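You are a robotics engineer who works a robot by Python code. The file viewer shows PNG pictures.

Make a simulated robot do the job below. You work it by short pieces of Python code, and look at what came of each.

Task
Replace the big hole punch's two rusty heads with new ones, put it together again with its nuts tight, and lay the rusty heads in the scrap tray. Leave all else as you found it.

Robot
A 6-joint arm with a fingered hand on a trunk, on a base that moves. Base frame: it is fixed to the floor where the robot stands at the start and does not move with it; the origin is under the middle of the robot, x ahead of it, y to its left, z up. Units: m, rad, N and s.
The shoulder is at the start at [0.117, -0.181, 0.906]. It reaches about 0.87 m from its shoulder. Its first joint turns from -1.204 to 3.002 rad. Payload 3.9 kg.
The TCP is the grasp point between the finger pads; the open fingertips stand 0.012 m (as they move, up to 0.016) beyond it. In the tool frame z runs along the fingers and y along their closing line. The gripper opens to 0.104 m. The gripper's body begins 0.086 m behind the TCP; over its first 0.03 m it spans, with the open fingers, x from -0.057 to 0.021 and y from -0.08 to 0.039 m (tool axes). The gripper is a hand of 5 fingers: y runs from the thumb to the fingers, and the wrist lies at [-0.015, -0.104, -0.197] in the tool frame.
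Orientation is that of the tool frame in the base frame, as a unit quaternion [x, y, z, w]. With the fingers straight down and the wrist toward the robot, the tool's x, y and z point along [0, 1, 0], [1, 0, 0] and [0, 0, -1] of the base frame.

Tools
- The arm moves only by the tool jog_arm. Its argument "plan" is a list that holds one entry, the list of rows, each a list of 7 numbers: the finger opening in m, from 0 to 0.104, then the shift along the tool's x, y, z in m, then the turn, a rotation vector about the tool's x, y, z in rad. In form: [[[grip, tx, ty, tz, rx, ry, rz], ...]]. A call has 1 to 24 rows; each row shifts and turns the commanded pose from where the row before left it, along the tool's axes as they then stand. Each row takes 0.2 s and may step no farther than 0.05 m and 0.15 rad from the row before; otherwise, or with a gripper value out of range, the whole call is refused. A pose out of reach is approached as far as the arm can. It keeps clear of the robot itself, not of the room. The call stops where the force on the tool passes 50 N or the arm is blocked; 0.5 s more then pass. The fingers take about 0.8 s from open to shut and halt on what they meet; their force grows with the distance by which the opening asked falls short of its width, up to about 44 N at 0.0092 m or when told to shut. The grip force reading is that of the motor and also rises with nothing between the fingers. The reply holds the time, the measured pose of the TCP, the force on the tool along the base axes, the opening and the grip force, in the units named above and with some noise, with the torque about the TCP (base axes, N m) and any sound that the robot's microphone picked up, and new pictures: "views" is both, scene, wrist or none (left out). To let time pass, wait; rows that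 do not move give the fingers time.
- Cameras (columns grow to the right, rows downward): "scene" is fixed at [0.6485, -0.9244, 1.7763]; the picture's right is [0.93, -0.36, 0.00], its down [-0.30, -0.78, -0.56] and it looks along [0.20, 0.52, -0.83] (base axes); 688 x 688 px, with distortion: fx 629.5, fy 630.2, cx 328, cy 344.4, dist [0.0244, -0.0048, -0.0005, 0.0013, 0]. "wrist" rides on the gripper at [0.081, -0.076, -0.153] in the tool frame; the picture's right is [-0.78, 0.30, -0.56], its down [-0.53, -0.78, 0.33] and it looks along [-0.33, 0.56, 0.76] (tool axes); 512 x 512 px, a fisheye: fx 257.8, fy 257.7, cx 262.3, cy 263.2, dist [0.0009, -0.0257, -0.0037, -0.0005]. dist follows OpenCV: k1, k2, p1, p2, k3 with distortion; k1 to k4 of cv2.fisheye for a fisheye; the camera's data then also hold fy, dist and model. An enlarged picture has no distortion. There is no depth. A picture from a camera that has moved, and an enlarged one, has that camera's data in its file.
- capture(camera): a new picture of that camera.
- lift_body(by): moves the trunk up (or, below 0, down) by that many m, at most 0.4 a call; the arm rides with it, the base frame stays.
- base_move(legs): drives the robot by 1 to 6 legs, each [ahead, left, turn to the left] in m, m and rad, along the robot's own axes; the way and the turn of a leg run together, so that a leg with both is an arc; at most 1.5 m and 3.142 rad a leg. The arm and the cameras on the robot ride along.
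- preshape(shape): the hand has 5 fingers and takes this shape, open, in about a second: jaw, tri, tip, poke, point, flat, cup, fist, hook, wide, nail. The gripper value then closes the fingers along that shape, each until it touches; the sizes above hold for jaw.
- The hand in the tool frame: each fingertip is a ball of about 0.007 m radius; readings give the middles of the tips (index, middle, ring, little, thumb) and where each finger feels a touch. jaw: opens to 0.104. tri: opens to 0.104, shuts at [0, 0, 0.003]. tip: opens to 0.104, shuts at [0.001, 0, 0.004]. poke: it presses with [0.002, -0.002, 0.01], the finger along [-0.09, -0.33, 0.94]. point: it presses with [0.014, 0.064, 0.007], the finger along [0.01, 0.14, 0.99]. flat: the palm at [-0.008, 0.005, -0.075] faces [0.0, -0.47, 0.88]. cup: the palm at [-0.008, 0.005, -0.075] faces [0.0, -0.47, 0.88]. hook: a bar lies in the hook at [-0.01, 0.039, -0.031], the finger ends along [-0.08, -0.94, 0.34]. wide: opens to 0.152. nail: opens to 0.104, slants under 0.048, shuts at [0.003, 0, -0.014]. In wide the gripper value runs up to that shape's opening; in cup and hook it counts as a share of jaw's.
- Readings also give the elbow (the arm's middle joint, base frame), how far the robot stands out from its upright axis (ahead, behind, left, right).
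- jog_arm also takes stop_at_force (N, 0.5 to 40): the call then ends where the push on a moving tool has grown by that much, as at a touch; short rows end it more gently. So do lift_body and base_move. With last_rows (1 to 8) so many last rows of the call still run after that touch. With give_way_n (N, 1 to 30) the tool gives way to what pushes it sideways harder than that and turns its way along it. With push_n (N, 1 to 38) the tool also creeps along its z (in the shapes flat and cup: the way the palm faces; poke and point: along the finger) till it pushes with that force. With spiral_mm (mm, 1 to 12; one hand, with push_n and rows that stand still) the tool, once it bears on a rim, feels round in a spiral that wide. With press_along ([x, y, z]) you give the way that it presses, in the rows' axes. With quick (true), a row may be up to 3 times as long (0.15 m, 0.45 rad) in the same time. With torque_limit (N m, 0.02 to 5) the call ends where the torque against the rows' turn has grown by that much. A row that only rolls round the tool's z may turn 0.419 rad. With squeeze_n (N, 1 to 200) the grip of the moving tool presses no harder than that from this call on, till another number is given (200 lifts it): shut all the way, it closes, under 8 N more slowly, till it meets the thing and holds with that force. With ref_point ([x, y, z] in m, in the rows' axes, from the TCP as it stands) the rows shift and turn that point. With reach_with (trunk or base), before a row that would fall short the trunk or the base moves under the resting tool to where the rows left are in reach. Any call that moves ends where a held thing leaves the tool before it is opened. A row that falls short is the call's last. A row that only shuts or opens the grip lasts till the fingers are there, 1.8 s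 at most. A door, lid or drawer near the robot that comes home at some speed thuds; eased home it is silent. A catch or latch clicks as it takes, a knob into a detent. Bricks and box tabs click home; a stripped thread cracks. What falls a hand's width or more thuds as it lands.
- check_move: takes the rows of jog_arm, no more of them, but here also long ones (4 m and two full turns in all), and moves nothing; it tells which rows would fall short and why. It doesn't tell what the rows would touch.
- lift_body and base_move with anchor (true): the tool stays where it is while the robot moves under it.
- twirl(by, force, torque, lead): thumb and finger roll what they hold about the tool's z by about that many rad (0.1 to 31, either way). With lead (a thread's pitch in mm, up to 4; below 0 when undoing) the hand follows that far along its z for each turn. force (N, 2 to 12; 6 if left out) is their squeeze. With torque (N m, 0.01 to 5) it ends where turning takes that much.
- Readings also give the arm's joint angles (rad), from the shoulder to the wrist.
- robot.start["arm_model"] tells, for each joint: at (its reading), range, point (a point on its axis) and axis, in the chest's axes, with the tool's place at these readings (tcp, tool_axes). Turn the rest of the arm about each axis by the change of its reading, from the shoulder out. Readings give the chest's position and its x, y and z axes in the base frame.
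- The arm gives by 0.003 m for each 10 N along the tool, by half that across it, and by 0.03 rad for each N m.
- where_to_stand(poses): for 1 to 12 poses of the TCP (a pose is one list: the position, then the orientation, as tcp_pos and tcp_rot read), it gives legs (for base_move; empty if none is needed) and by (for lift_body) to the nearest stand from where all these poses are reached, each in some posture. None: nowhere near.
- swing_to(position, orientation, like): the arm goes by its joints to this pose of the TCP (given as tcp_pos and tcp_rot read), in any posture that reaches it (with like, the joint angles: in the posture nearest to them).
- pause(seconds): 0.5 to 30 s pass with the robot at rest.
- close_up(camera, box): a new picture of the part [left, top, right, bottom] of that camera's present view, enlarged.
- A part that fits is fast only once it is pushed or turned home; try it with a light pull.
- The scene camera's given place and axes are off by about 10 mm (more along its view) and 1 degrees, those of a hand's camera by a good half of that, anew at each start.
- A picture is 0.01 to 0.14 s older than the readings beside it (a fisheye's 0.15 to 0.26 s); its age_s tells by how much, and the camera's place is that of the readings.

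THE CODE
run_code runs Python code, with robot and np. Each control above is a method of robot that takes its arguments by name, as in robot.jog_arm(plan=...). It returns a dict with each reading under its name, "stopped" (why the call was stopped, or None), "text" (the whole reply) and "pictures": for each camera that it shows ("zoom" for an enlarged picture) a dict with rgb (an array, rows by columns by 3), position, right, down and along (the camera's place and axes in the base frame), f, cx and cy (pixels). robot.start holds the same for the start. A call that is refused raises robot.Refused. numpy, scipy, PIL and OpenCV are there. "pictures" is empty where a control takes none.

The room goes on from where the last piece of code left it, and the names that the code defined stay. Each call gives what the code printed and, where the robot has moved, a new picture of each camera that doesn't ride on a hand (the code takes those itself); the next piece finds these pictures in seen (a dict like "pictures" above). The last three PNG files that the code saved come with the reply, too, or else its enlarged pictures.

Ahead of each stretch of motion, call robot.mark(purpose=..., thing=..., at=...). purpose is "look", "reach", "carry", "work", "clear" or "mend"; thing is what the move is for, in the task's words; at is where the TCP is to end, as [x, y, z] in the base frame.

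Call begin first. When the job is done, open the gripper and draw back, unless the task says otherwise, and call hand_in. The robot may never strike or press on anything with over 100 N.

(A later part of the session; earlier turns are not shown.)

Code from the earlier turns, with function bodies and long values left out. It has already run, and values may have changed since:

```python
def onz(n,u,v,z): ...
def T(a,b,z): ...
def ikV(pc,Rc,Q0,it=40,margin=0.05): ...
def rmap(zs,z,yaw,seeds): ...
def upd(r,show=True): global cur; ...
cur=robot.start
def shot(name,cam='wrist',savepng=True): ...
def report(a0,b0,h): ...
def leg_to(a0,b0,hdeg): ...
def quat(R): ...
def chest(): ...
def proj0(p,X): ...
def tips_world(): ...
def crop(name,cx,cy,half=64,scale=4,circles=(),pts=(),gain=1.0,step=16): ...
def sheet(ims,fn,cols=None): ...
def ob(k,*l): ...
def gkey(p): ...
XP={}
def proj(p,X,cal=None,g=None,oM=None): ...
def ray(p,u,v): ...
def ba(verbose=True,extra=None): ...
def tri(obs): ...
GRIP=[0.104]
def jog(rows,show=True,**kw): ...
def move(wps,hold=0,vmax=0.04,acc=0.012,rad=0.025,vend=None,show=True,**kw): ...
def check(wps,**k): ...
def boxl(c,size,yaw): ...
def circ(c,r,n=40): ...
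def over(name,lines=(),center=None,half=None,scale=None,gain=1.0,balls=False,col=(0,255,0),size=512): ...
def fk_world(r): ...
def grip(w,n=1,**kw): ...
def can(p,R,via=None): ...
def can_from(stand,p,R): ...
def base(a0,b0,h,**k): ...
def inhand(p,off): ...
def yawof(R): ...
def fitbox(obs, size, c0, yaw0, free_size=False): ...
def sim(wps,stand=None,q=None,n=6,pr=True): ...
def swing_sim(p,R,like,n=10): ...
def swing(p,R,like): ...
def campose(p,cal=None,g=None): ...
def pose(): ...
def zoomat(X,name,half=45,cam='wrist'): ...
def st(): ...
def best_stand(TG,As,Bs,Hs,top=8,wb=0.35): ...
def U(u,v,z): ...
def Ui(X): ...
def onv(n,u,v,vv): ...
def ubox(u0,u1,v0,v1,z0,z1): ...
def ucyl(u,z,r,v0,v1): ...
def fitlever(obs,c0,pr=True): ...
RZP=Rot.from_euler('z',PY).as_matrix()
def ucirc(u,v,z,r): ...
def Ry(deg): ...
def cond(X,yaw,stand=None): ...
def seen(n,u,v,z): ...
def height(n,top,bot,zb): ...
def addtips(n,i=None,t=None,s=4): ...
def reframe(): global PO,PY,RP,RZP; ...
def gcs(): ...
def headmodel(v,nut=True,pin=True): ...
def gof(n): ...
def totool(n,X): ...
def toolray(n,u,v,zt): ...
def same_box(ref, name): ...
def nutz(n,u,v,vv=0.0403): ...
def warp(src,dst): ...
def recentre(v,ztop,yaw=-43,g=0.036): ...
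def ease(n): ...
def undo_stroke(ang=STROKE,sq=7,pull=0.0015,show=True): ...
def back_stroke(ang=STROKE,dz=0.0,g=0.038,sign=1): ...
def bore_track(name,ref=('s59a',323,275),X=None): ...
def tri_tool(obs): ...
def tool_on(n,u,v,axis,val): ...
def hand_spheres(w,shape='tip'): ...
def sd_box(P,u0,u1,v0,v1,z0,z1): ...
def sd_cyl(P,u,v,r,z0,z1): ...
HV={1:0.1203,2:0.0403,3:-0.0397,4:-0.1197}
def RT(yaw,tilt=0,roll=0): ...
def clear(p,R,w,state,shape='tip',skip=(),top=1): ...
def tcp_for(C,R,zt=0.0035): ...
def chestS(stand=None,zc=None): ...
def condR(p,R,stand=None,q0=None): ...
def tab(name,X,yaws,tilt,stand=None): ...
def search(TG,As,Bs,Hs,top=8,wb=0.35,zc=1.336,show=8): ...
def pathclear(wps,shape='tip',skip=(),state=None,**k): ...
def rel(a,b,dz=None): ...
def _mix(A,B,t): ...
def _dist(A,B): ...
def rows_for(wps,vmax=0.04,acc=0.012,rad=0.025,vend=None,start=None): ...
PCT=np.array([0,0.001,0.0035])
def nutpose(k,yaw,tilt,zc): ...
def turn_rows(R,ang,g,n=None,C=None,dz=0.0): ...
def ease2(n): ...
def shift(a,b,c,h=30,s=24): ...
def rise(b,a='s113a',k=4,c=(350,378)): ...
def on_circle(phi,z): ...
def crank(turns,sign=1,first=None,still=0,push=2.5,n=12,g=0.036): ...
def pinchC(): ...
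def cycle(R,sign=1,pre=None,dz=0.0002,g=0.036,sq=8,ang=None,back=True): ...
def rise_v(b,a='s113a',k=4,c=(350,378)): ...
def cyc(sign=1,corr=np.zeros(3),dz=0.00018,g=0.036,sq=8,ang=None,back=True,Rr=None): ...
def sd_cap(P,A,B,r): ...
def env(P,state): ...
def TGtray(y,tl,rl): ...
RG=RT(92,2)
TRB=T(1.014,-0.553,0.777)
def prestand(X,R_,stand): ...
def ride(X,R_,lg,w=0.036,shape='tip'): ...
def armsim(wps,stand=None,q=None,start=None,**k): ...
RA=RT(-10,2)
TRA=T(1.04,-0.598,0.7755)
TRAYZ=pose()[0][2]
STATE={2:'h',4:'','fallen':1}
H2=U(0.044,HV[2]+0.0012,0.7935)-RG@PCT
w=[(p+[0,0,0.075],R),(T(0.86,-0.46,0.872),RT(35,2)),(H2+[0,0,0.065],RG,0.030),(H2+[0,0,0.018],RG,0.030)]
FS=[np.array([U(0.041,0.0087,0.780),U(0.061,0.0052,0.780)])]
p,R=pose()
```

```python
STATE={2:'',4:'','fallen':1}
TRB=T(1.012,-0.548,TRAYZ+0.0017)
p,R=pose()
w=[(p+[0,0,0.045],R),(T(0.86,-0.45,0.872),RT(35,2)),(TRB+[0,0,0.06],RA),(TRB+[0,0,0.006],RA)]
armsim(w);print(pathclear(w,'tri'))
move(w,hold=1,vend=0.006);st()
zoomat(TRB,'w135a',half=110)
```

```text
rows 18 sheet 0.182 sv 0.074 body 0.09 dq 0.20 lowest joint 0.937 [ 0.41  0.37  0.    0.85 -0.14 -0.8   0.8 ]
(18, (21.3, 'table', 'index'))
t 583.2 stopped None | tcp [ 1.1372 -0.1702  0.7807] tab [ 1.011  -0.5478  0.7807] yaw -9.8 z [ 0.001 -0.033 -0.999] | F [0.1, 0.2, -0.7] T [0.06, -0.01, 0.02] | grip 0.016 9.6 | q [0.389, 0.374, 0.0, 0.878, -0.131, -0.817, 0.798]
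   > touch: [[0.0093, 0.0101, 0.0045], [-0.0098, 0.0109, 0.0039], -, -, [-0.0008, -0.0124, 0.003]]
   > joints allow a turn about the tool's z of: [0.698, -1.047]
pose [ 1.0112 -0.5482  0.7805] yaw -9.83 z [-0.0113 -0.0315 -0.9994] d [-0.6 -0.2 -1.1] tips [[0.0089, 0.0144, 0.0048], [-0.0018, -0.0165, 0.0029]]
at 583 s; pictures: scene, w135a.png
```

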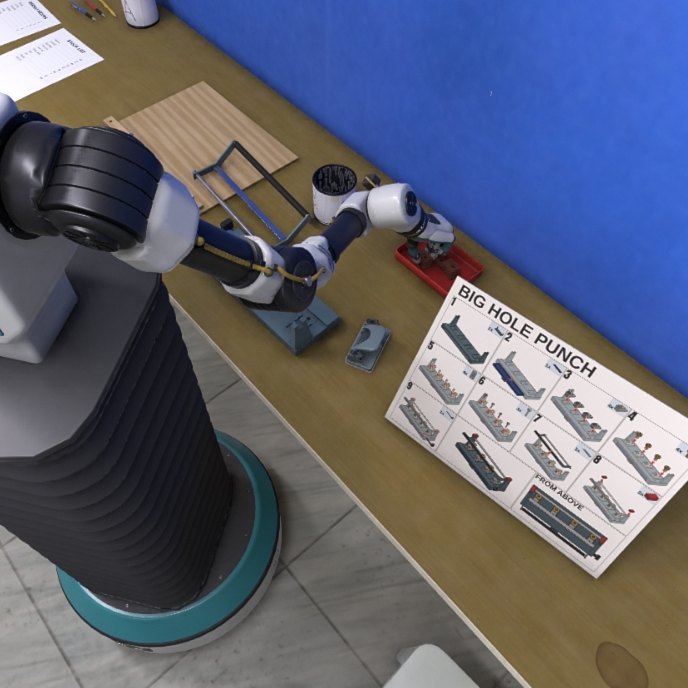

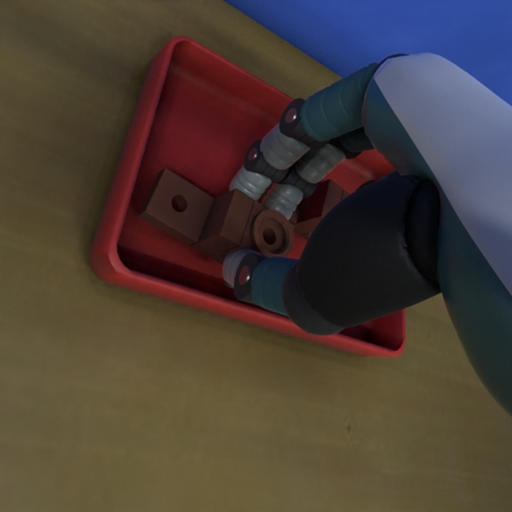

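```python
p,R=pose()
r=move([(p+[0,0,-0.006]+T(0.002,0,0),R)],vmax=0.003,acc=0.0015,stop_at_force=2.5)
robot.mark(purpose='clear',thing='first rusty head',at=[float(x) for x in p+[0,0,0.06]])
grip(0.026);st()
zoomat(TRB,'w136a',half=110)
# the fallen spring, measured now that nothing hides it
sheet([crop('w134a',268,355,64,5,gain=1.8),crop('s134a',442,392,64,5,gain=1.8)],'o.png')
```

```text
t 584.7 stopped stopped in row 4: the force on the tool changed by as much as was asked; the commanded pose now lies on the row's line, as far along as the tool got | tcp [ 1.1403 -0.1703  0.7765] tab [ 1.0139 -0.549   0.7765] yaw -9.7 z [ 0.001 -0.033 -0.999] | F [-0.5, 0.2, -0.1] T [-0.05, -0.01, -0.01] | grip 0.0159 10.5 | q [0.405, 0.37, 0.0, 0.838, -0.138, -0.792, 0.798]
   > touch: [[0.0085, 0.0106, 0.0036], [-0.0088, 0.0095, 0.0042], -, -, [-0.0013, -0.0117, 0.0029]]
   > joints allow a turn about the tool's z of: [0.698, -1.047]
   > stopped in row 4: the force on the tool changed by as much as was asked; the commanded pose now lies on the row's line, as far along as the tool got
t 586.1 stopped None | tcp [ 1.1404 -0.1705  0.7763] tab [ 1.0139 -0.5492  0.7763] yaw -9.7 z [ 0.    -0.034 -0.999] | F [0.1, 0.2, -0.5] T [0.0, -0.07, -0.01] | grip 0.0246 0.1 | q [0.405, 0.37, 0.0, 0.838, -0.138, -0.792, 0.798]
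   > mean force: [0.02, 0.12, 0.23]
   > joints allow a turn about the tool's z of: [0.698, -1.047]
pose [ 1.0139 -0.5492  0.7766] yaw -9.82 z [-0.0118 -0.0328 -0.9994] d [-0.5  0.2  0.5] tips [[0.0089, 0.0197, 0.0042], [0.0002, -0.0212, 0.0034]]
at 586 s; pictures: scene, w136a.png, o.png
```

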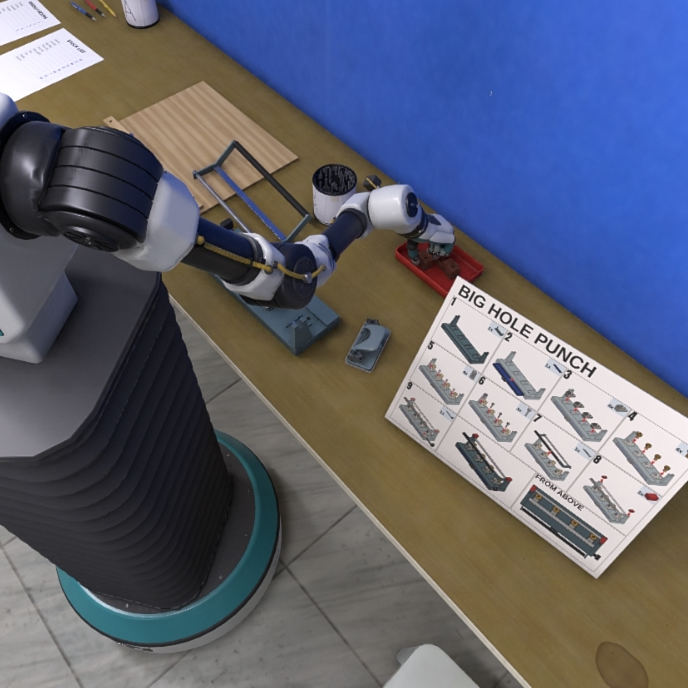

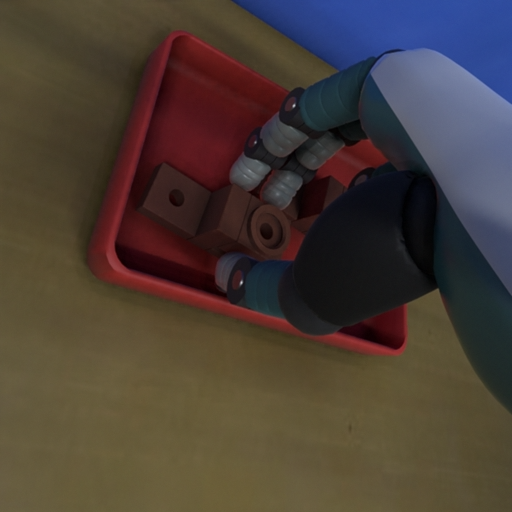

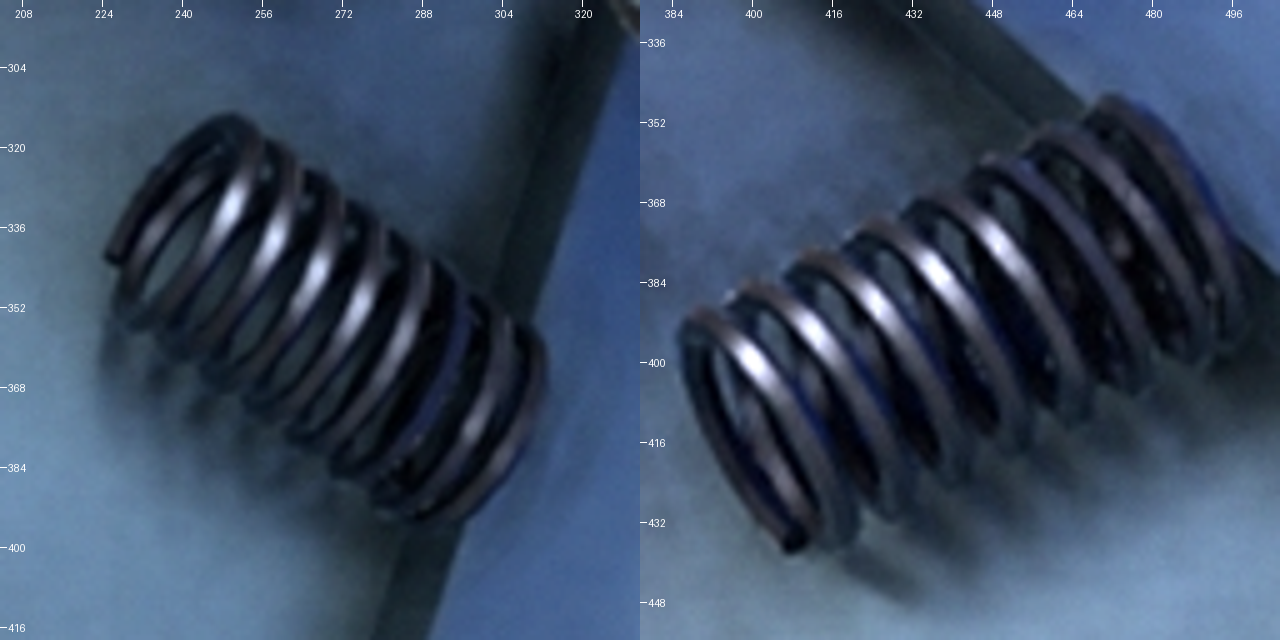

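```python
A_,ra=tri([('w134a',238,335),('s134a',402,414)]);B_,rb=tri([('w134a',298,372),('s134a',483,374)]);print(Ui(A_),Ui(B_),ra,rb,np.linalg.norm(A_-B_))
A2=Ui(onz('s134a',402,414,0.780));B2=Ui(onz('s134a',483,374,0.780));print(A2,B2,np.degrees(np.arctan2(*(B2-A2)[[1,0]])))
A3=Ui(onz('w134a',238,335,0.780));B3=Ui(onz('w134a',298,372,0.780));print(A3,B3,np.degrees(np.arctan2(*(B3-A3)[[1,0]])))
SC=U(0.0515,0.0068,0.781)
for yaw in (82,-98):
    for tl in (-25,-15,-5,5,15,25):
        R_=RT(yaw,tl);print(yaw,tl,clear(SC-R_@np.array([0,0,0.0035]),R_,0.02,STATE,'tip',skip=('fallen','base'),top=3))
for k in (5,4,3):
  for yaw in (70,90,110):
    for tl in (60,70):
        R_=RT(yaw,tl);X=np.r_[XP['peg%d'%k][:2],0.770]-R_@np.array([0,0,0.0035])
        print('peg',k,yaw,tl,clear(X,R_,0.018,STATE,'tip',skip=('peg%d'%k,),top=3))
```

```text
[0.0416 0.0091 0.7796] [0.0631 0.0083 0.7766] [0.0004, 0.0004] [0.0009, 0.0009] 0.021711298106116335
[0.041  0.0087 0.78  ] [0.0606 0.0055 0.78  ] -9.32567814224052
[0.0419 0.009  0.78  ] [0.0622 0.0076 0.78  ] -3.924199884509288
82 -25 [(-2.3, 'head3', 'thumb'), (-1.8, 'pin3', 'thumb'), (-1.5, 'rail2', 'index')]
82 -15 [(-6.4, 'pin3', 'thumb'), (-2.6, 'spr3', 'thumb'), (-1.4, 'rail2', 'index')]
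82 -5 [(-6.9, 'pin3', 'thumb'), (-2.3, 'spr3', 'thumb'), (-1.4, 'rail2', 'index')]
82 5 [(-2.5, 'pin3', 'thumb'), (-1.3, 'rail2', 'index'), (0.0, 'head3', 'thumb')]
82 15 [(-1.2, 'rail2', 'index'), (0.4, 'head3', 'thumb'), (3.7, 'nut3', 'thumb')]
82 25 [(-1.4, 'nut3', 'thumb'), (-1.1, 'rail2', 'index'), (0.7, 'head3', 'thumb')]
-98 -25 [(-2.7, 'head3', 'index'), (-2.0, 'nut3', 'middle'), (-1.4, 'rail2', 'thumb')]
-98 -15 [(-2.4, 'head3', 'index'), (-1.3, 'rail2', 'thumb'), (-0.0, 'nut3', 'middle')]
-98 -5 [(-3.5, 'pin3', 'index'), (-3.0, 'spr3', 'index'), (-2.9, 'head3', 'index')]
-98 5 [(-7.3, 'pin3', 'index'), (-6.7, 'spr3', 'index'), (-4.5, 'head3', 'index')]
-98 15 [(-7.5, 'spr3', 'index'), (-6.3, 'pin3', 'index'), (-5.5, 'head3', 'index')]
-98 25 [(-5.4, 'head3', 'index'), (-5.0, 'spr3', 'index'), (-2.7, 'pin3', 'middle')]
peg 5 70 60 [(4.5, 'board', 'index'), (12.0, 'table', 'index'), (12.1, 'peg4', 'index')]
peg 5 70 70 [(4.4, 'board', 'thumb'), (9.8, 'peg4', 'index'), (11.9, 'table', 'thumb')]
peg 5 90 60 [(4.5, 'board', 'index'), (6.0, 'capB', 'thumb'), (11.3, 'sprpeg6', 'thumb')]
peg 5 90 70 [(-1.3, 'capB', 'thumb'), (4.4, 'board', 'thumb'), (11.9, 'sprpeg6', 'thumb')]
peg 5 110 60 [(2.0, 'sprpeg6', 'thumb'), (4.5, 'board', 'index'), (10.1, 'peg6', 'thumb')]
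peg 5 110 70 [(-2.2, 'table', 'cam'), (1.4, 'capB', 'thumb'), (2.2, 'sprpeg6', 'thumb')]
peg 4 70 60 [(4.5, 'board', 'index'), (7.1, 'new1', 'palm'), (7.6, 'peg3', 'index')]
peg 4 70 70 [(-7.4, 'new1', 'palm'), (4.4, 'board', 'thumb'), (5.5, 'peg3', 'index')]
peg 4 90 60 [(3.4, 'new1', 'index'), (4.5, 'board', 'index'), (12.0, 'table', 'index')]
peg 4 90 70 [(-1.8, 'new1', 'index'), (4.4, 'board', 'thumb'), (11.9, 'table', 'thumb')]
peg 4 110 60 [(4.5, 'board', 'index'), (11.7, 'new1', 'index'), (12.0, 'table', 'index')]
peg 4 110 70 [(-1.4, 'table', 'cam'), (4.4, 'board', 'thumb'), (10.9, 'new1', 'index')]
peg 3 70 60 [(2.6, 'new1', 'thumb'), (4.5, 'board', 'index'), (12.0, 'table', 'index')]
peg 3 70 70 [(-4.1, 'new1', 'thumb'), (4.4, 'board', 'thumb'), (11.9, 'table', 'thumb')]
peg 3 90 60 [(4.5, 'board', 'index'), (7.2, 'new1', 'palm'), (12.0, 'table', 'index')]
peg 3 90 70 [(-6.9, 'new1', 'palm'), (4.4, 'board', 'thumb'), (11.9, 'table', 'thumb')]
peg 3 110 60 [(-2.1, 'new1', 'index'), (4.5, 'board', 'index'), (10.3, 'peg4', 'thumb')]
peg 3 110 70 [(-9.4, 'new1', 'index'), (-1.0, 'table', 'cam'), (4.4, 'board', 'thumb')]
at 586 s; pictures: none, as the robot has not moved
```

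```python
_env2=env
def env(P,state):
    D=_env2(P,state)
    for k,v in HV.items(): D['rail%d'%k]=np.minimum(sd_box(P,0.004,0.0425,v+0.0115,v+0.0145,0.77,0.777),sd_box(P,0.004,0.0425,v-0.0115,v-0.0145,0.77,0.777))
    D['platform']=sd_box(P,0.0615,0.09,-0.16,0.16,0.75,0.780);D['base']=sd_box(P,-0.02,0.09,-0.16,0.16,0.75,0.774)
    return D
SC=U(0.051,0.0075,0.7812)
for yaw in (85,92,100):
    for tl in (-45,-40,-35,-30):
        R_=RT(yaw,tl);X=SC-R_@np.array([0,0,0.0035])
        print(yaw,tl,clear(X,R_,0.018,STATE,'tip',skip=('fallen','base'),top=4),[np.round(condR(X,R_,s)[:2],3).tolist() for s in (None,)])
```

```text
85 -45 [(-1.2, 'head3', 'thumb'), (-1.1, 'platform', 'index'), (3.7, 'rail2', 'index'), (7.3, 'spr3', 'thumb')] [[0.054, 0.463]]
85 -40 [(-1.2, 'head3', 'thumb'), (-0.6, 'platform', 'index'), (3.7, 'rail2', 'index'), (6.6, 'spr3', 'thumb')] [[0.066, 0.437]]
85 -35 [(-1.0, 'head3', 'thumb'), (-0.1, 'platform', 'index'), (3.8, 'rail2', 'index'), (5.4, 'spr3', 'thumb')] [[0.076, 0.411]]
85 -30 [(-0.8, 'head3', 'thumb'), (0.2, 'platform', 'index'), (3.4, 'pin3', 'thumb'), (3.8, 'rail2', 'index')] [[0.085, 0.383]]
92 -45 [(0.2, 'platform', 'thumb'), (1.4, 'head3', 'thumb'), (1.8, 'rail2', 'index'), (8.8, 'lever', 'middle')] [[0.043, 0.467]]
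92 -40 [(0.7, 'platform', 'thumb'), (0.9, 'head3', 'thumb'), (1.9, 'rail2', 'index'), (9.7, 'spr3', 'thumb')] [[0.058, 0.437]]
92 -35 [(0.5, 'head3', 'thumb'), (1.2, 'platform', 'thumb'), (1.9, 'rail2', 'index'), (8.8, 'spr3', 'thumb')] [[0.07, 0.411]]
92 -30 [(0.3, 'head3', 'thumb'), (1.6, 'platform', 'thumb'), (1.9, 'rail2', 'index'), (7.8, 'spr3', 'thumb')] [[0.08, 0.385]]
100 -45 [(-1.7, 'platform', 'thumb'), (-0.1, 'rail2', 'index'), (5.3, 'head3', 'thumb'), (7.5, 'lever', 'middle')] [[0.024, 0.468]]
100 -40 [(-1.2, 'platform', 'thumb'), (-0.1, 'rail2', 'index'), (4.4, 'head3', 'thumb'), (9.5, 'lever', 'middle')] [[0.047, 0.436]]
100 -35 [(-0.8, 'platform', 'thumb'), (-0.1, 'rail2', 'index'), (3.5, 'head3', 'thumb'), (11.1, 'lever', 'ring')] [[0.062, 0.407]]
100 -30 [(-0.3, 'platform', 'thumb'), (-0.1, 'rail2', 'index'), (2.7, 'head3', 'thumb'), (11.4, 'spr3', 'thumb')] [[0.074, 0.382]]
at 586 s; pictures: none, as the robot has not moved
```

```python
print('thumb IP pin',tri_tool([('w104a',389,306),('s104a',292,212)]),tool_on('w104a',389,306,0,0.0085),'model y',-(0.0135+0.0085+0.15*0.0133))
print('thumb MCP',tool_on('s104a',310,85,0,0.001),tool_on('w103a',445,345,0,0.001),'model y',-0.0415+0.45*0.0133)
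print('index DIP',tool_on('w103a',364,85,0,0.0075),'PIP',tool_on('w103a',432,12,0,0.0085),'model',0.0127+0.007+0.2*0.014,0.0127+0.018+0.35*0.014)
for yaw in (88,92,96):
  for u0 in (0.049,0.051):
    R_=RT(yaw,-35);X=U(u0,0.0078,0.7812)-R_@np.array([0,0,0.0035])
    print(yaw,u0,clear(X,R_,0.015,STATE,'tip',skip=('fallen','base'),top=4))
XS=U(0.051,0.0078,0.7812)-RT(92,-35)@np.array([0,0,0.0035])
TG={'pick':(XS,[(92,-35)]),'pickup':(XS+[0,0,0.09],[(92,-35)]),'peg':(XP['peg5']+[0,0,0.004],[(y,52) for y in (70,85,100)]),'pegup':(XP['peg5']+[0,0,0.07],[(y,52) for y in (70,85,100)])}
search(TG,[0.16,0.2,0.24,0.28],np.arange(-0.3,0.2,0.05),[0,10,20,30,40,50],top=8)
```

```text
thumb IP pin (array([ 0.0101, -0.0234, -0.0167]), [0.0007, 0.0007]) [ 0.0085 -0.0224 -0.0152] model y -0.023995
thumb MCP [ 0.001  -0.0276 -0.0443] [ 0.001  -0.0336 -0.0439] model y -0.035515000000000005
index DIP [ 0.0075  0.0235 -0.0077] PIP [ 0.0085  0.0333 -0.0268] model 0.0225 0.0356
88 0.049 [(0.9, 'head3', 'thumb'), (1.4, 'rail2', 'index'), (2.2, 'platform', 'index'), (6.9, 'spr3', 'thumb')]
88 0.051 [(0.7, 'platform', 'index'), (1.0, 'head3', 'thumb'), (3.1, 'rail2', 'index'), (8.1, 'spr3', 'thumb')]
92 0.049 [(0.5, 'rail2', 'index'), (1.8, 'head3', 'thumb'), (2.8, 'platform', 'thumb'), (9.0, 'spr3', 'thumb')]
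92 0.051 [(1.2, 'platform', 'thumb'), (2.0, 'head3', 'thumb'), (2.1, 'rail2', 'index'), (10.2, 'spr3', 'thumb')]
96 0.049 [(-0.3, 'rail2', 'index'), (1.8, 'platform', 'thumb'), (2.8, 'head3', 'thumb'), (10.8, 'spr3', 'thumb')]
96 0.051 [(0.2, 'platform', 'thumb'), (1.3, 'rail2', 'index'), (3.3, 'head3', 'thumb'), (11.4, 'lever', 'middle')]
[ 0.2 -0.3 40. ] {'pick': (-0.026, (92, -35)), 'pegup': (-0.003, (100, 52)), 'peg': (0.001, (70, 52)), 'pickup': (0.048, (92, -35))}
[ 0.2  -0.25 40.  ] {'pick': (-0.032, (92, -35)), 'peg': (-0.024, (85, 52)), 'pegup': (-0.003, (85, 52)), 'pickup': (0.042, (92, -35))}
[ 0.28 -0.1  30.  ] {'peg': (-0.035, (85, 52)), 'pick': (-0.022, (92, -35)), 'pegup': (-0.015, (100, 52)), 'pickup': (0.045, (92, -35))}
[ 0.2 -0.3 50. ] {'pegup': (-0.038, (70, 52)), 'pick': (0.0, (92, -35)), 'peg': (0.008, (85, 52)), 'pickup': (0.047, (92, -35))}
[ 0.2 -0.2 50. ] {'pick': (-0.042, (92, -35)), 'pegup': (-0.036, (100, 52)), 'peg': (-0.015, (85, 52)), 'pickup': (0.035, (92, -35))}
[ 0.24 -0.15 30.  ] {'pick': (-0.042, (92, -35)), 'peg': (-0.031, (85, 52)), 'pegup': (-0.022, (100, 52)), 'pickup': (0.038, (92, -35))}
[ 0.2  -0.25 50.  ] {'pegup': (-0.044, (100, 52)), 'pick': (-0.012, (92, -35)), 'peg': (-0.007, (85, 52)), 'pickup': (0.042, (92, -35))}
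[ 0.24 -0.3  40.  ] {'pegup': (-0.044, (85, 52)), 'peg': (-0.039, (70, 52)), 'pick': (0.035, (92, -35)), 'pickup': (0.061, (92, -35))}
at 586 s; pictures: none, as the robot has not moved
```

```python
RF=RT(91,-35);CS=U(0.0505,0.0078,0.7812);XS=CS-RF@np.array([0,0,0.0035])
p,R=pose()
w=[(p+[0,0,0.075],R),(T(0.86,-0.46,0.875),RT(40,-12)),(XS+[0,0,0.075]+T(0.01,0,0),RF)]
armsim(w);print(pathclear(w,'tri'),clear(w[-1][0],RF,0.104,STATE,'tip'));check(w+[(XS+[0,0,-0.004],RF)])
```

```text
rows 19 sheet 0.167 sv 0.077 body 0.48 dq 0.17 lowest joint 0.942 [ 0.23  0.38  0.    1.48  1.25 -1.72 -0.64]
(19, (20.0, 'table', 'index')) (21.5, 'pin3', 'thumb')
20 every row is in reach
fingertips at the last pose, as now bent (base frame): [[0.795, -0.099, 0.782], [0.809, -0.094, 0.772], [0.864, -0.103, 0.814], [0.877, -0.097, 0.811], [0.818, -0.135, 0.778]]
at 586 s; pictures: scene
```

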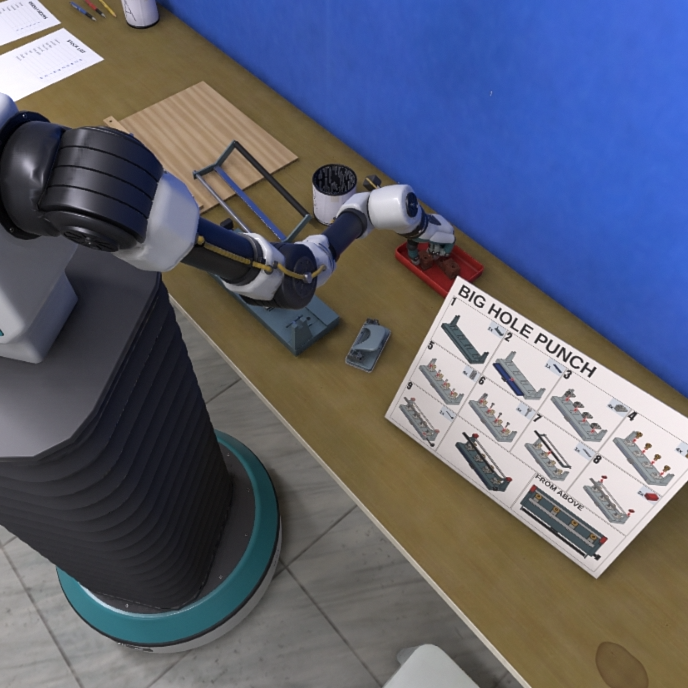

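```python
robot.mark(purpose='mend',thing='fallen spring',at=[float(x) for x in XS])
move(w,vmax=0.044,acc=0.014)
upd(robot.preshape(shape='tip'),False);GRIP[0]=0.016
w=[(XS+[0,0,0.055]+T(0.012,0,0),RF,0.016),(XS+[0,0,0.016]+T(0.002,0,0),RF,0.016)]
print(pathclear(w,'tip',vmax=0.012,acc=0.003))
move(w,hold=2,vmax=0.012,acc=0.003);st()
zoomat(CS+[0,0,0.008],'w137a',half=50);zoomat(CS+[0,0,0.008],'s137a',half=30,cam='scene')
p,R=pose();print(Ui(p+R@np.array([0,0,0.0035])))
FS=[np.array([U(0.0412,0.0088,0.780),U(0.0612,0.0065,0.780)])]
sheet([over('w137a',FS,gain=1.5,balls=True),over('s137a',FS,gain=1.3,balls=True,size=688)],'o.png')
```

```text
t 590.8 stopped None | tcp [ 0.8207 -0.1101  0.8588] tab [ 0.734  -0.3834  0.8588] yaw 91.0 z [-0.54  -0.203 -0.817] | F [0.0, 0.6, 0.6] T [-0.02, 0.0, -0.02] | grip 0.0246 0.1 | q [0.223, 0.387, 0.0, 1.496, 1.251, -1.719, -0.635]
   > joints allow a turn about the tool's z of: [2.094, -0.524]
(8, (8.4, 'fallen', 'thumb'))
t 593.9 stopped None | tcp [ 0.8147 -0.1149  0.8001] tab [ 0.7267 -0.3858  0.8001] yaw 91.1 z [-0.534 -0.208 -0.82 ] | F [-1.3, 0.8, -0.7] T [-0.02, -0.01, 0.0] | grip 0.0161 0.1 | q [0.241, 0.325, 0.0, 1.297, 1.162, -1.649, -0.806]
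   > mean force: [0.1, -0.15, -0.43]
   > joints allow a turn about the tool's z of: [2.618, -0.524]
pose [ 0.727  -0.385   0.7998] yaw 90.99 z [-0.5737 -0.0134 -0.819 ] d [-1.5  0.9 -1.5] tips [[0.0012, 0.0152, 0.0037], [-0.0003, -0.0162, 0.0029]]
[0.0526 0.0074 0.7969]
at 594 s; pictures: scene, w137a.png, s137a.png, o.png
```

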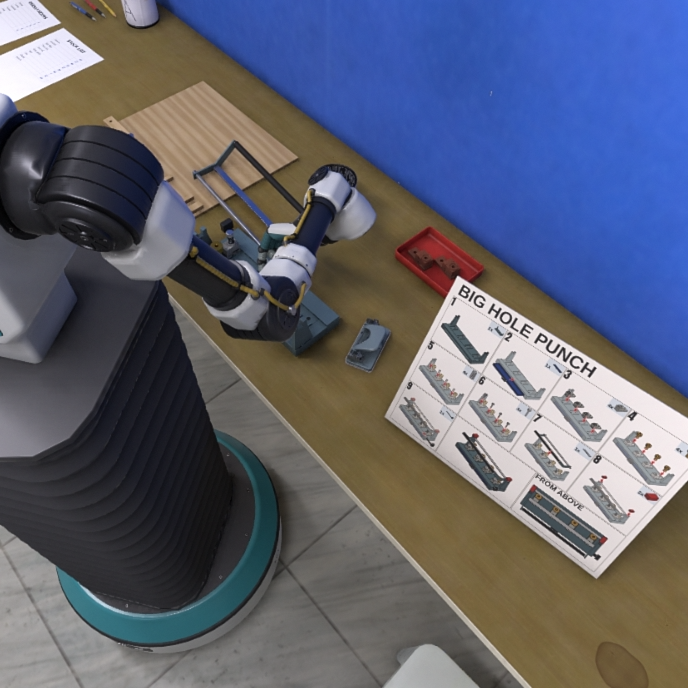

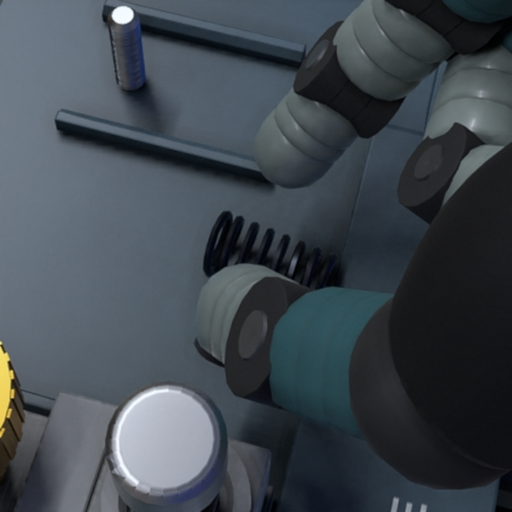

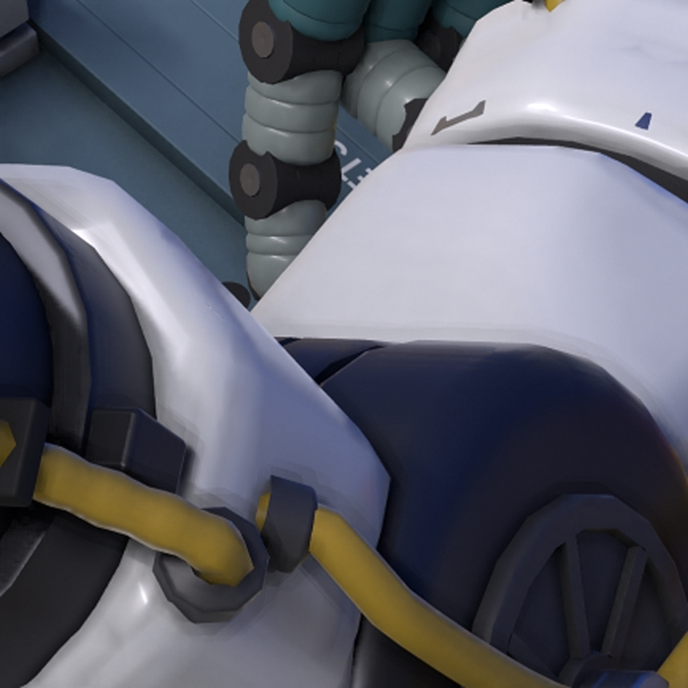

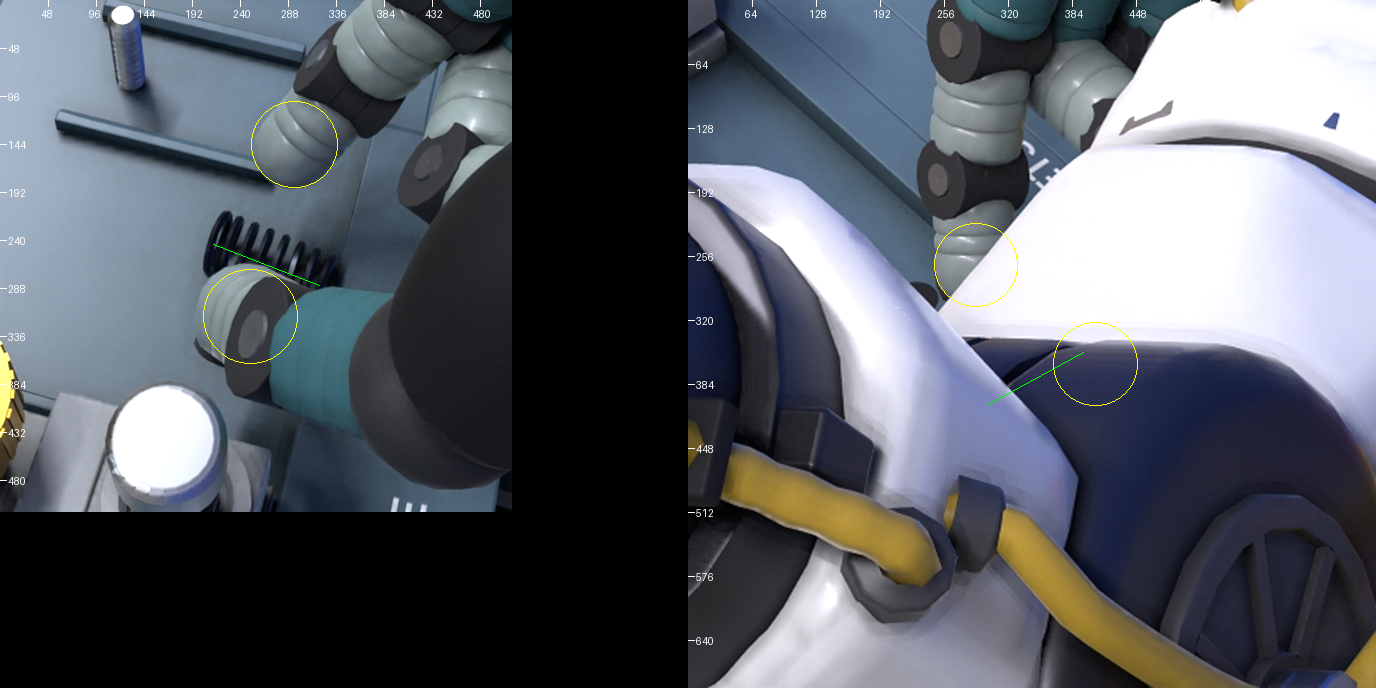

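```python
a_=Ui(onz('w137a',218,244,0.780));b_=Ui(onz('w137a',328,283,0.780));print(a_,b_,'step',Ui(onz('w137a',348,245,0.780)),'rail end',Ui(onz('w137a',272,178,0.777)))
ti=toolray('w137a',297,145,0.0037);tt=toolray('w137a',245,311,0.003);print(ti,tt)
p,R=pose();midw=Ui(p+R@((ti+tt)/2));print(midw)
tgt=(a_+b_)/2+[-0.0012,0.0003,0];d=RZP@np.r_[(tgt-midw)[:2],0];print(tgt,d*1000)
r=move([(p+d+[0,0,-0.006],R),(p+d+[0,0,-0.0185],R)],vmax=0.004,acc=0.002,rad=0.002,stop_at_force=3);st()
zoomat(CS,'w138a',half=50)
p,R=pose();print(Ui(p+R@np.array([0,0,0.0035])))
over('w138a',FS,gain=1.5,balls=True).save('o.png')
```

```text
[0.0421 0.009  0.78  ] [0.0626 0.0072 0.78  ] step [0.0643 0.0151 0.78  ] rail end [0.0475 0.0258 0.777 ]
[0.0005 0.0154 0.0037] [ 0.0008 -0.0158  0.003 ]
[0.0521 0.0072 0.7974]
[0.0511 0.0084 0.78  ] [-1.394  0.787  0.   ]
t 595.7 stopped stopped in row 6: the force on the tool changed by as much as was asked; the commanded pose now lies on the row's line, as far along as the tool got | tcp [ 0.8133 -0.1147  0.7874] tab [ 0.7254 -0.3852  0.7874] yaw 91.1 z [-0.534 -0.208 -0.82 ] | F [0.0, -0.3, 1.6] T [0.0, -0.02, 0.03] | grip 0.0156 0.1 | q [0.257, 0.309, 0.0, 1.236, 1.141, -1.63, -0.85]
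   > touch: [-, -, -, -, [-0.0051, -0.0172, 0.0121]]
   > joints allow a turn about the tool's z of: [2.793, -0.524]
   > stopped in row 6: the force on the tool changed by as much as was asked; the commanded pose now lies on the row's line, as far along as the tool got
pose [ 0.7255 -0.3843  0.7866] yaw 91.05 z [-0.5728 -0.0142 -0.8196] d [-0.8  0.5 -2.9] tips [[-0.0008, 0.0151, 0.0038], [-0.0003, -0.0162, 0.0029]]
[0.0511 0.0082 0.7837]
at 596 s; pictures: scene, w138a.png, o.png
```

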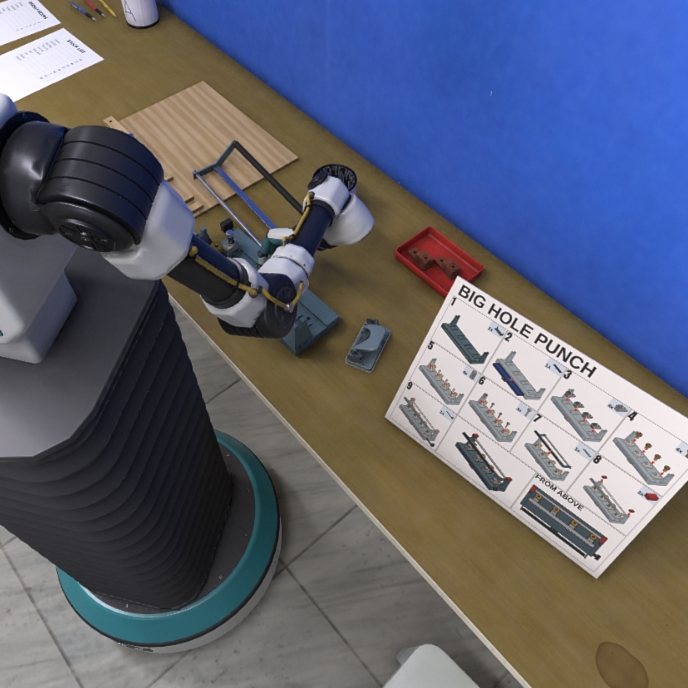

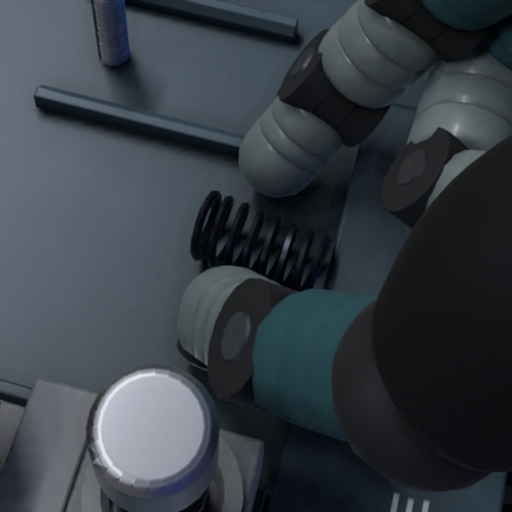

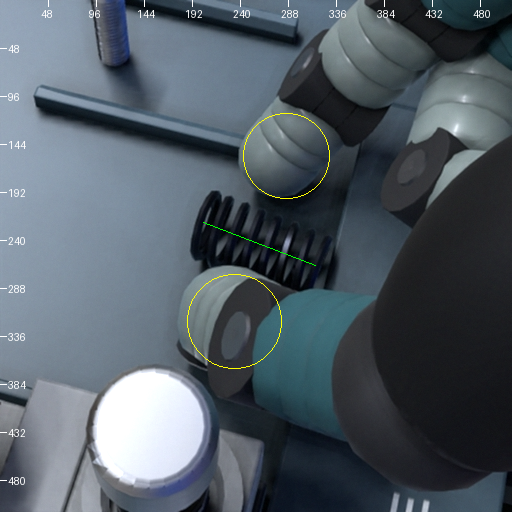

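```python
p,R=pose();dn=[float(x) for x in R.T@np.array([0,0,-1.])]
r=jog([[0.016,0,0,0,0,0,0]]*3+[[0.0,0,0,0,0,0,0]],push_n=5,press_along=dn,squeeze_n=4.5);st();print(cur['fingertips'])
zoomat(CS,'w139a',half=50)
p,R=pose();print(Ui(p+R@np.array([0,0,0.0035])))
over('w139a',FS,gain=1.5,balls=True).save('o.png')
```

```text
t 597.1 stopped None | tcp [ 0.8145 -0.1152  0.7846] tab [ 0.7264 -0.3861  0.7846] yaw 91.1 z [-0.532 -0.209 -0.821] | F [0.6, -0.6, 4.2] T [-0.04, 0.0, 0.01] | grip 0.0053 4.4 | q [0.26, 0.309, 0.0, 1.229, 1.14, -1.63, -0.853]
   > mean force: [0.35, -0.44, 4.15]
   > touch: [[0.001, 0.0049, 0.0057], -, -, -, [-0.0029, -0.0127, 0.01]]
   > joints allow a turn about the tool's z of: [3.142, -0.524]
pose [ 0.7266 -0.3848  0.7853] yaw 91.05 z [-0.5705 -0.0146 -0.8211] d [-1.6  3.2 -0.3] tips [[0.0003, 0.0105, 0.0043], [0.0011, -0.0133, 0.0033]]
[[0.0003, 0.0105, 0.0043], [-0.0073, -0.0039, -0.0467], [-0.0253, -0.007, -0.0564], [-0.0363, -0.0078, -0.0619], [0.0011, -0.0133, 0.0033]]
[0.0522 0.0076 0.7824]
at 597 s; pictures: scene, w139a.png, o.png
```

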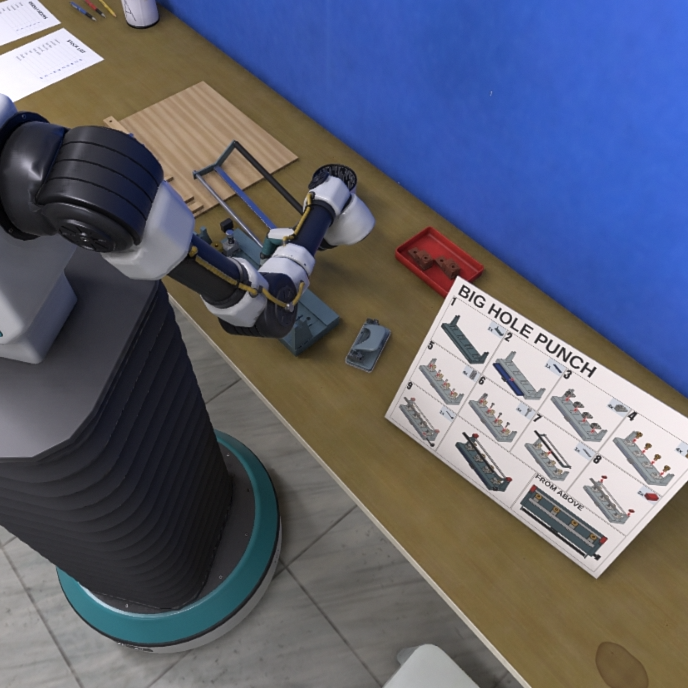

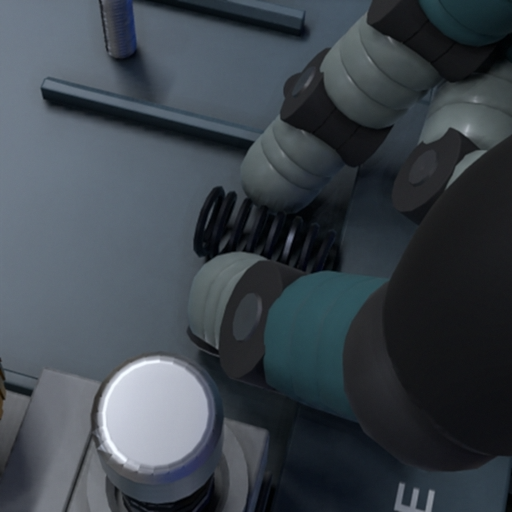

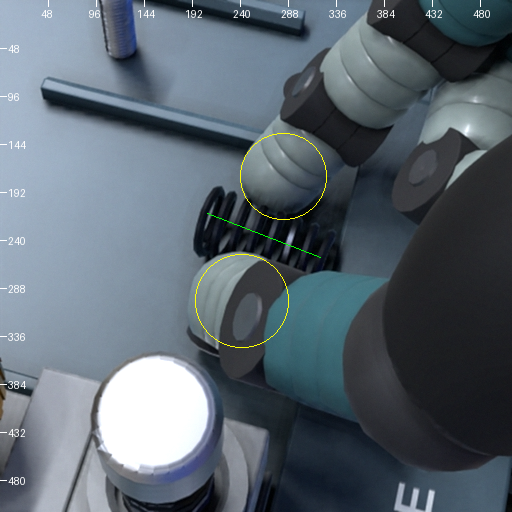

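```python
p,R=pose()
r=move([(p+[0,0,0.013]+T(-0.002,0,0),R)],hold=3,vmax=0.004,acc=0.002);st();print(cur['fingertips'])
zoomat(pose()[0]+[0,0,-0.003],'w140a',half=50);zoomat(CS+[0,0,0.01],'s140a',half=30,cam='scene')
```

```text
t 598.7 stopped stopped in row 6: the held thing left the tool; the commanded pose is now the measured one | tcp [ 0.8117 -0.115   0.7964] tab [ 0.7238 -0.3849  0.7964] yaw 91.0 z [-0.534 -0.209 -0.819] | F [0.4, -1.0, 0.4] T [0.03, -0.01, 0.0] | grip 0.0 3.2 | q [0.239, 0.316, 0.0, 1.286, 1.154, -1.642, -0.815]
   > joints allow a turn about the tool's z of: [2.618, -0.524]
   > stopped in row 6: the held thing left the tool; the commanded pose is now the measured one
pose [ 0.7238 -0.384   0.7959] yaw 91.02 z [-0.5728 -0.0114 -0.8196] d [-0.6  1.1 -2.4] tips [[0.0012, 0.0048, 0.0044], [-0.0005, -0.0072, 0.0043]]
[[0.0012, 0.0048, 0.0044], [-0.0083, -0.0048, -0.048], [-0.0253, -0.007, -0.0564], [-0.037, -0.0078, -0.0624], [-0.0005, -0.0072, 0.0043]]
at 599 s; pictures: scene, w140a.png, s140a.png
```

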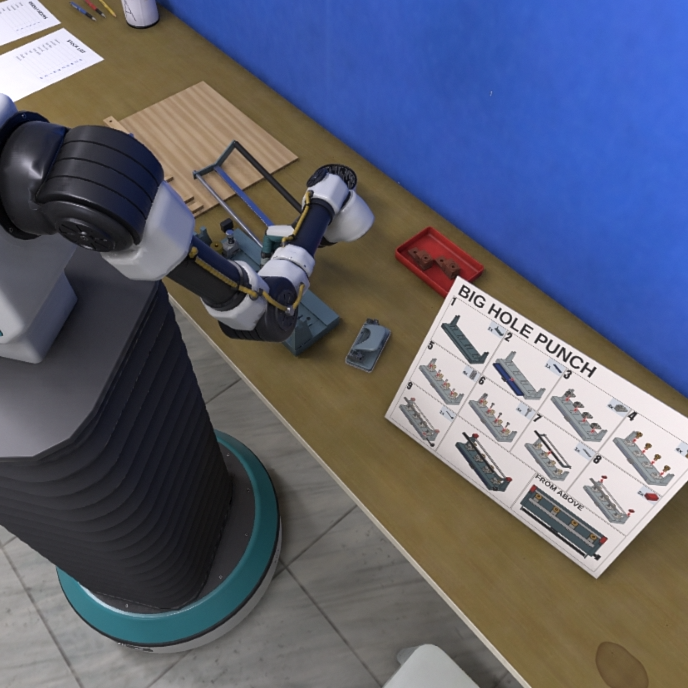

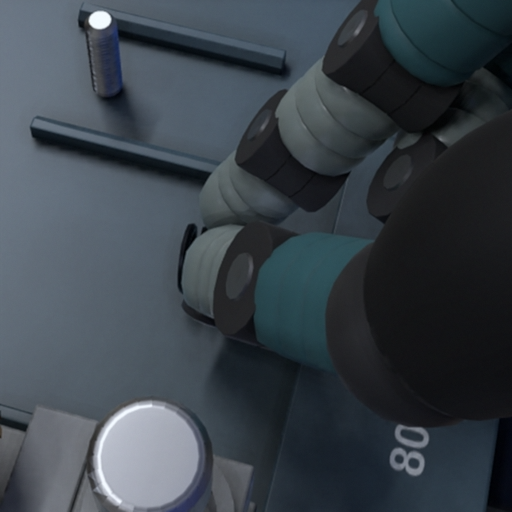

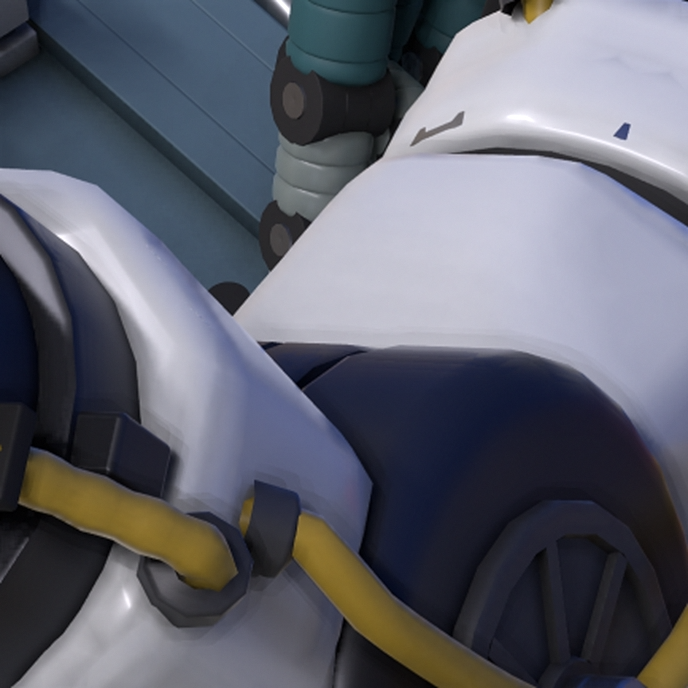

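```python
N1=T(0.606,0.16,0.7795);N2=T(0.606,0.26,0.7795)
H4=U(0.044,HV[4],0.7955);H2=U(0.044,HV[2],0.7955)
def one(X,y,tl,As,Bs,Hs,top=4): search({'lo':(X,[(y,tl)]),'up':(X+[0,0,0.09],[(y,tl)])},As,Bs,Hs,top=top)
As=[0.08,0.14,0.20,0.26]
for nm,X in (('new1',N1),('new2',N2)):
    for y,tl in ((90,0),(90,20),(-90,0)):
        print(nm,y,tl);one(X,y,tl,As,np.arange(-0.1,0.5,0.06),[-30,-15,0,15,30,45])
for nm,X,y,tl in (('h2',H2,-88,0),('h4',H4,-88,20)):
    print(nm,y,tl);one(X,y,tl,[0.2,0.25,0.30],np.arange(-0.3,0.3,0.06),[-30,-15,0,15,30],top=6)
```

```text
new1 90 0
[ 0.14  0.26 15.  ] {'up': (0.095, (90, 0)), 'lo': (0.096, (90, 0))}
[0.2  0.38 0.  ] {'lo': (0.092, (90, 0)), 'up': (0.094, (90, 0))}
[ 0.14  0.2  15.  ] {'lo': (0.09, (90, 0)), 'up': (0.096, (90, 0))}
[ 0.14  0.32 15.  ] {'lo': (0.088, (90, 0)), 'up': (0.09, (90, 0))}
new1 90 20
[0.14 0.38 0.  ] {'lo': (0.091, (90, 20)), 'up': (0.096, (90, 20))}
[  0.2    0.44 -15.  ] {'lo': (0.091, (90, 20)), 'up': (0.103, (90, 20))}
[ 0.08  0.26 15.  ] {'lo': (0.09, (90, 20)), 'up': (0.093, (90, 20))}
[  0.26   0.44 -15.  ] {'up': (0.089, (90, 20)), 'lo': (0.1, (90, 20))}
new1 -90 0
[ 0.08  0.32 30.  ] {'lo': (0.094, (-90, 0)), 'up': (0.104, (-90, 0))}
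[ 0.08  0.38 30.  ] {'up': (0.093, (-90, 0)), 'lo': (0.095, (-90, 0))}
[ 0.14  0.44 15.  ] {'lo': (0.092, (-90, 0)), 'up': (0.102, (-90, 0))}
[ 0.08  0.26 30.  ] {'lo': (0.086, (-90, 0)), 'up': (0.088, (-90, 0))}
new2 90 0
[ 0.14  0.32 15.  ] {'up': (0.097, (90, 0)), 'lo': (0.098, (90, 0))}
[ 0.14  0.38 15.  ] {'lo': (0.094, (90, 0)), 'up': (0.094, (90, 0))}
[0.2  0.44 0.  ] {'up': (0.094, (90, 0)), 'lo': (0.099, (90, 0))}
[ 0.14  0.08 45.  ] {'lo': (0.093, (90, 0)), 'up': (0.093, (90, 0))}
new2 90 20
[0.14 0.44 0.  ] {'lo': (0.096, (90, 20)), 'up': (0.096, (90, 20))}
[ 0.08  0.32 15.  ] {'lo': (0.092, (90, 20)), 'up': (0.095, (90, 20))}
[ 0.08  0.38 15.  ] {'lo': (0.088, (90, 20)), 'up': (0.092, (90, 20))}
[ 0.08  0.26 30.  ] {'lo': (0.085, (90, 20)), 'up': (0.085, (90, 20))}
new2 -90 0
[ 0.08  0.44 30.  ] {'lo': (0.095, (-90, 0)), 'up': (0.101, (-90, 0))}
[ 0.08  0.38 30.  ] {'lo': (0.09, (-90, 0)), 'up': (0.099, (-90, 0))}
[ 0.08  0.32 30.  ] {'up': (0.068, (-90, 0)), 'lo': (0.073, (-90, 0))}
[ 0.08  0.44 15.  ] {'up': (0.065, (-90, 0)), 'lo': (0.072, (-90, 0))}
h2 -88 0
[0.3  0.06 0.  ] {'lo': (0.102, (-88, 0)), 'up': (0.103, (-88, 0))}
[ 0.2  -0.18 30.  ] {'up': (0.1, (-88, 0)), 'lo': (0.102, (-88, 0))}
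[ 0.25 -0.06 15.  ] {'lo': (0.099, (-88, 0)), 'up': (0.101, (-88, 0))}
[0.3  0.12 0.  ] {'lo': (0.097, (-88, 0)), 'up': (0.097, (-88, 0))}
[ 0.2  -0.06 15.  ] {'lo': (0.093, (-88, 0)), 'up': (0.105, (-88, 0))}
[ 0.2  0.  15. ] {'lo': (0.09, (-88, 0)), 'up': (0.096, (-88, 0))}
h4 -88 20
[ 0.3  -0.18  0.  ] {'lo': (0.079, (-88, 20)), 'up': (0.082, (-88, 20))}
[ 0.25 -0.18 15.  ] {'lo': (0.075, (-88, 20)), 'up': (0.094, (-88, 20))}
[ 0.3  -0.12  0.  ] {'lo': (0.074, (-88, 20)), 'up': (0.099, (-88, 20))}
[ 0.3  -0.06 15.  ] {'up': (0.072, (-88, 20)), 'lo': (0.077, (-88, 20))}
[ 0.25 -0.12 15.  ] {'lo': (0.068, (-88, 20)), 'up': (0.085, (-88, 20))}
[ 0.3  0.  15. ] {'lo': (0.064, (-88, 20)), 'up': (0.064, (-88, 20))}
at 599 s; pictures: none, as the robot has not moved
```

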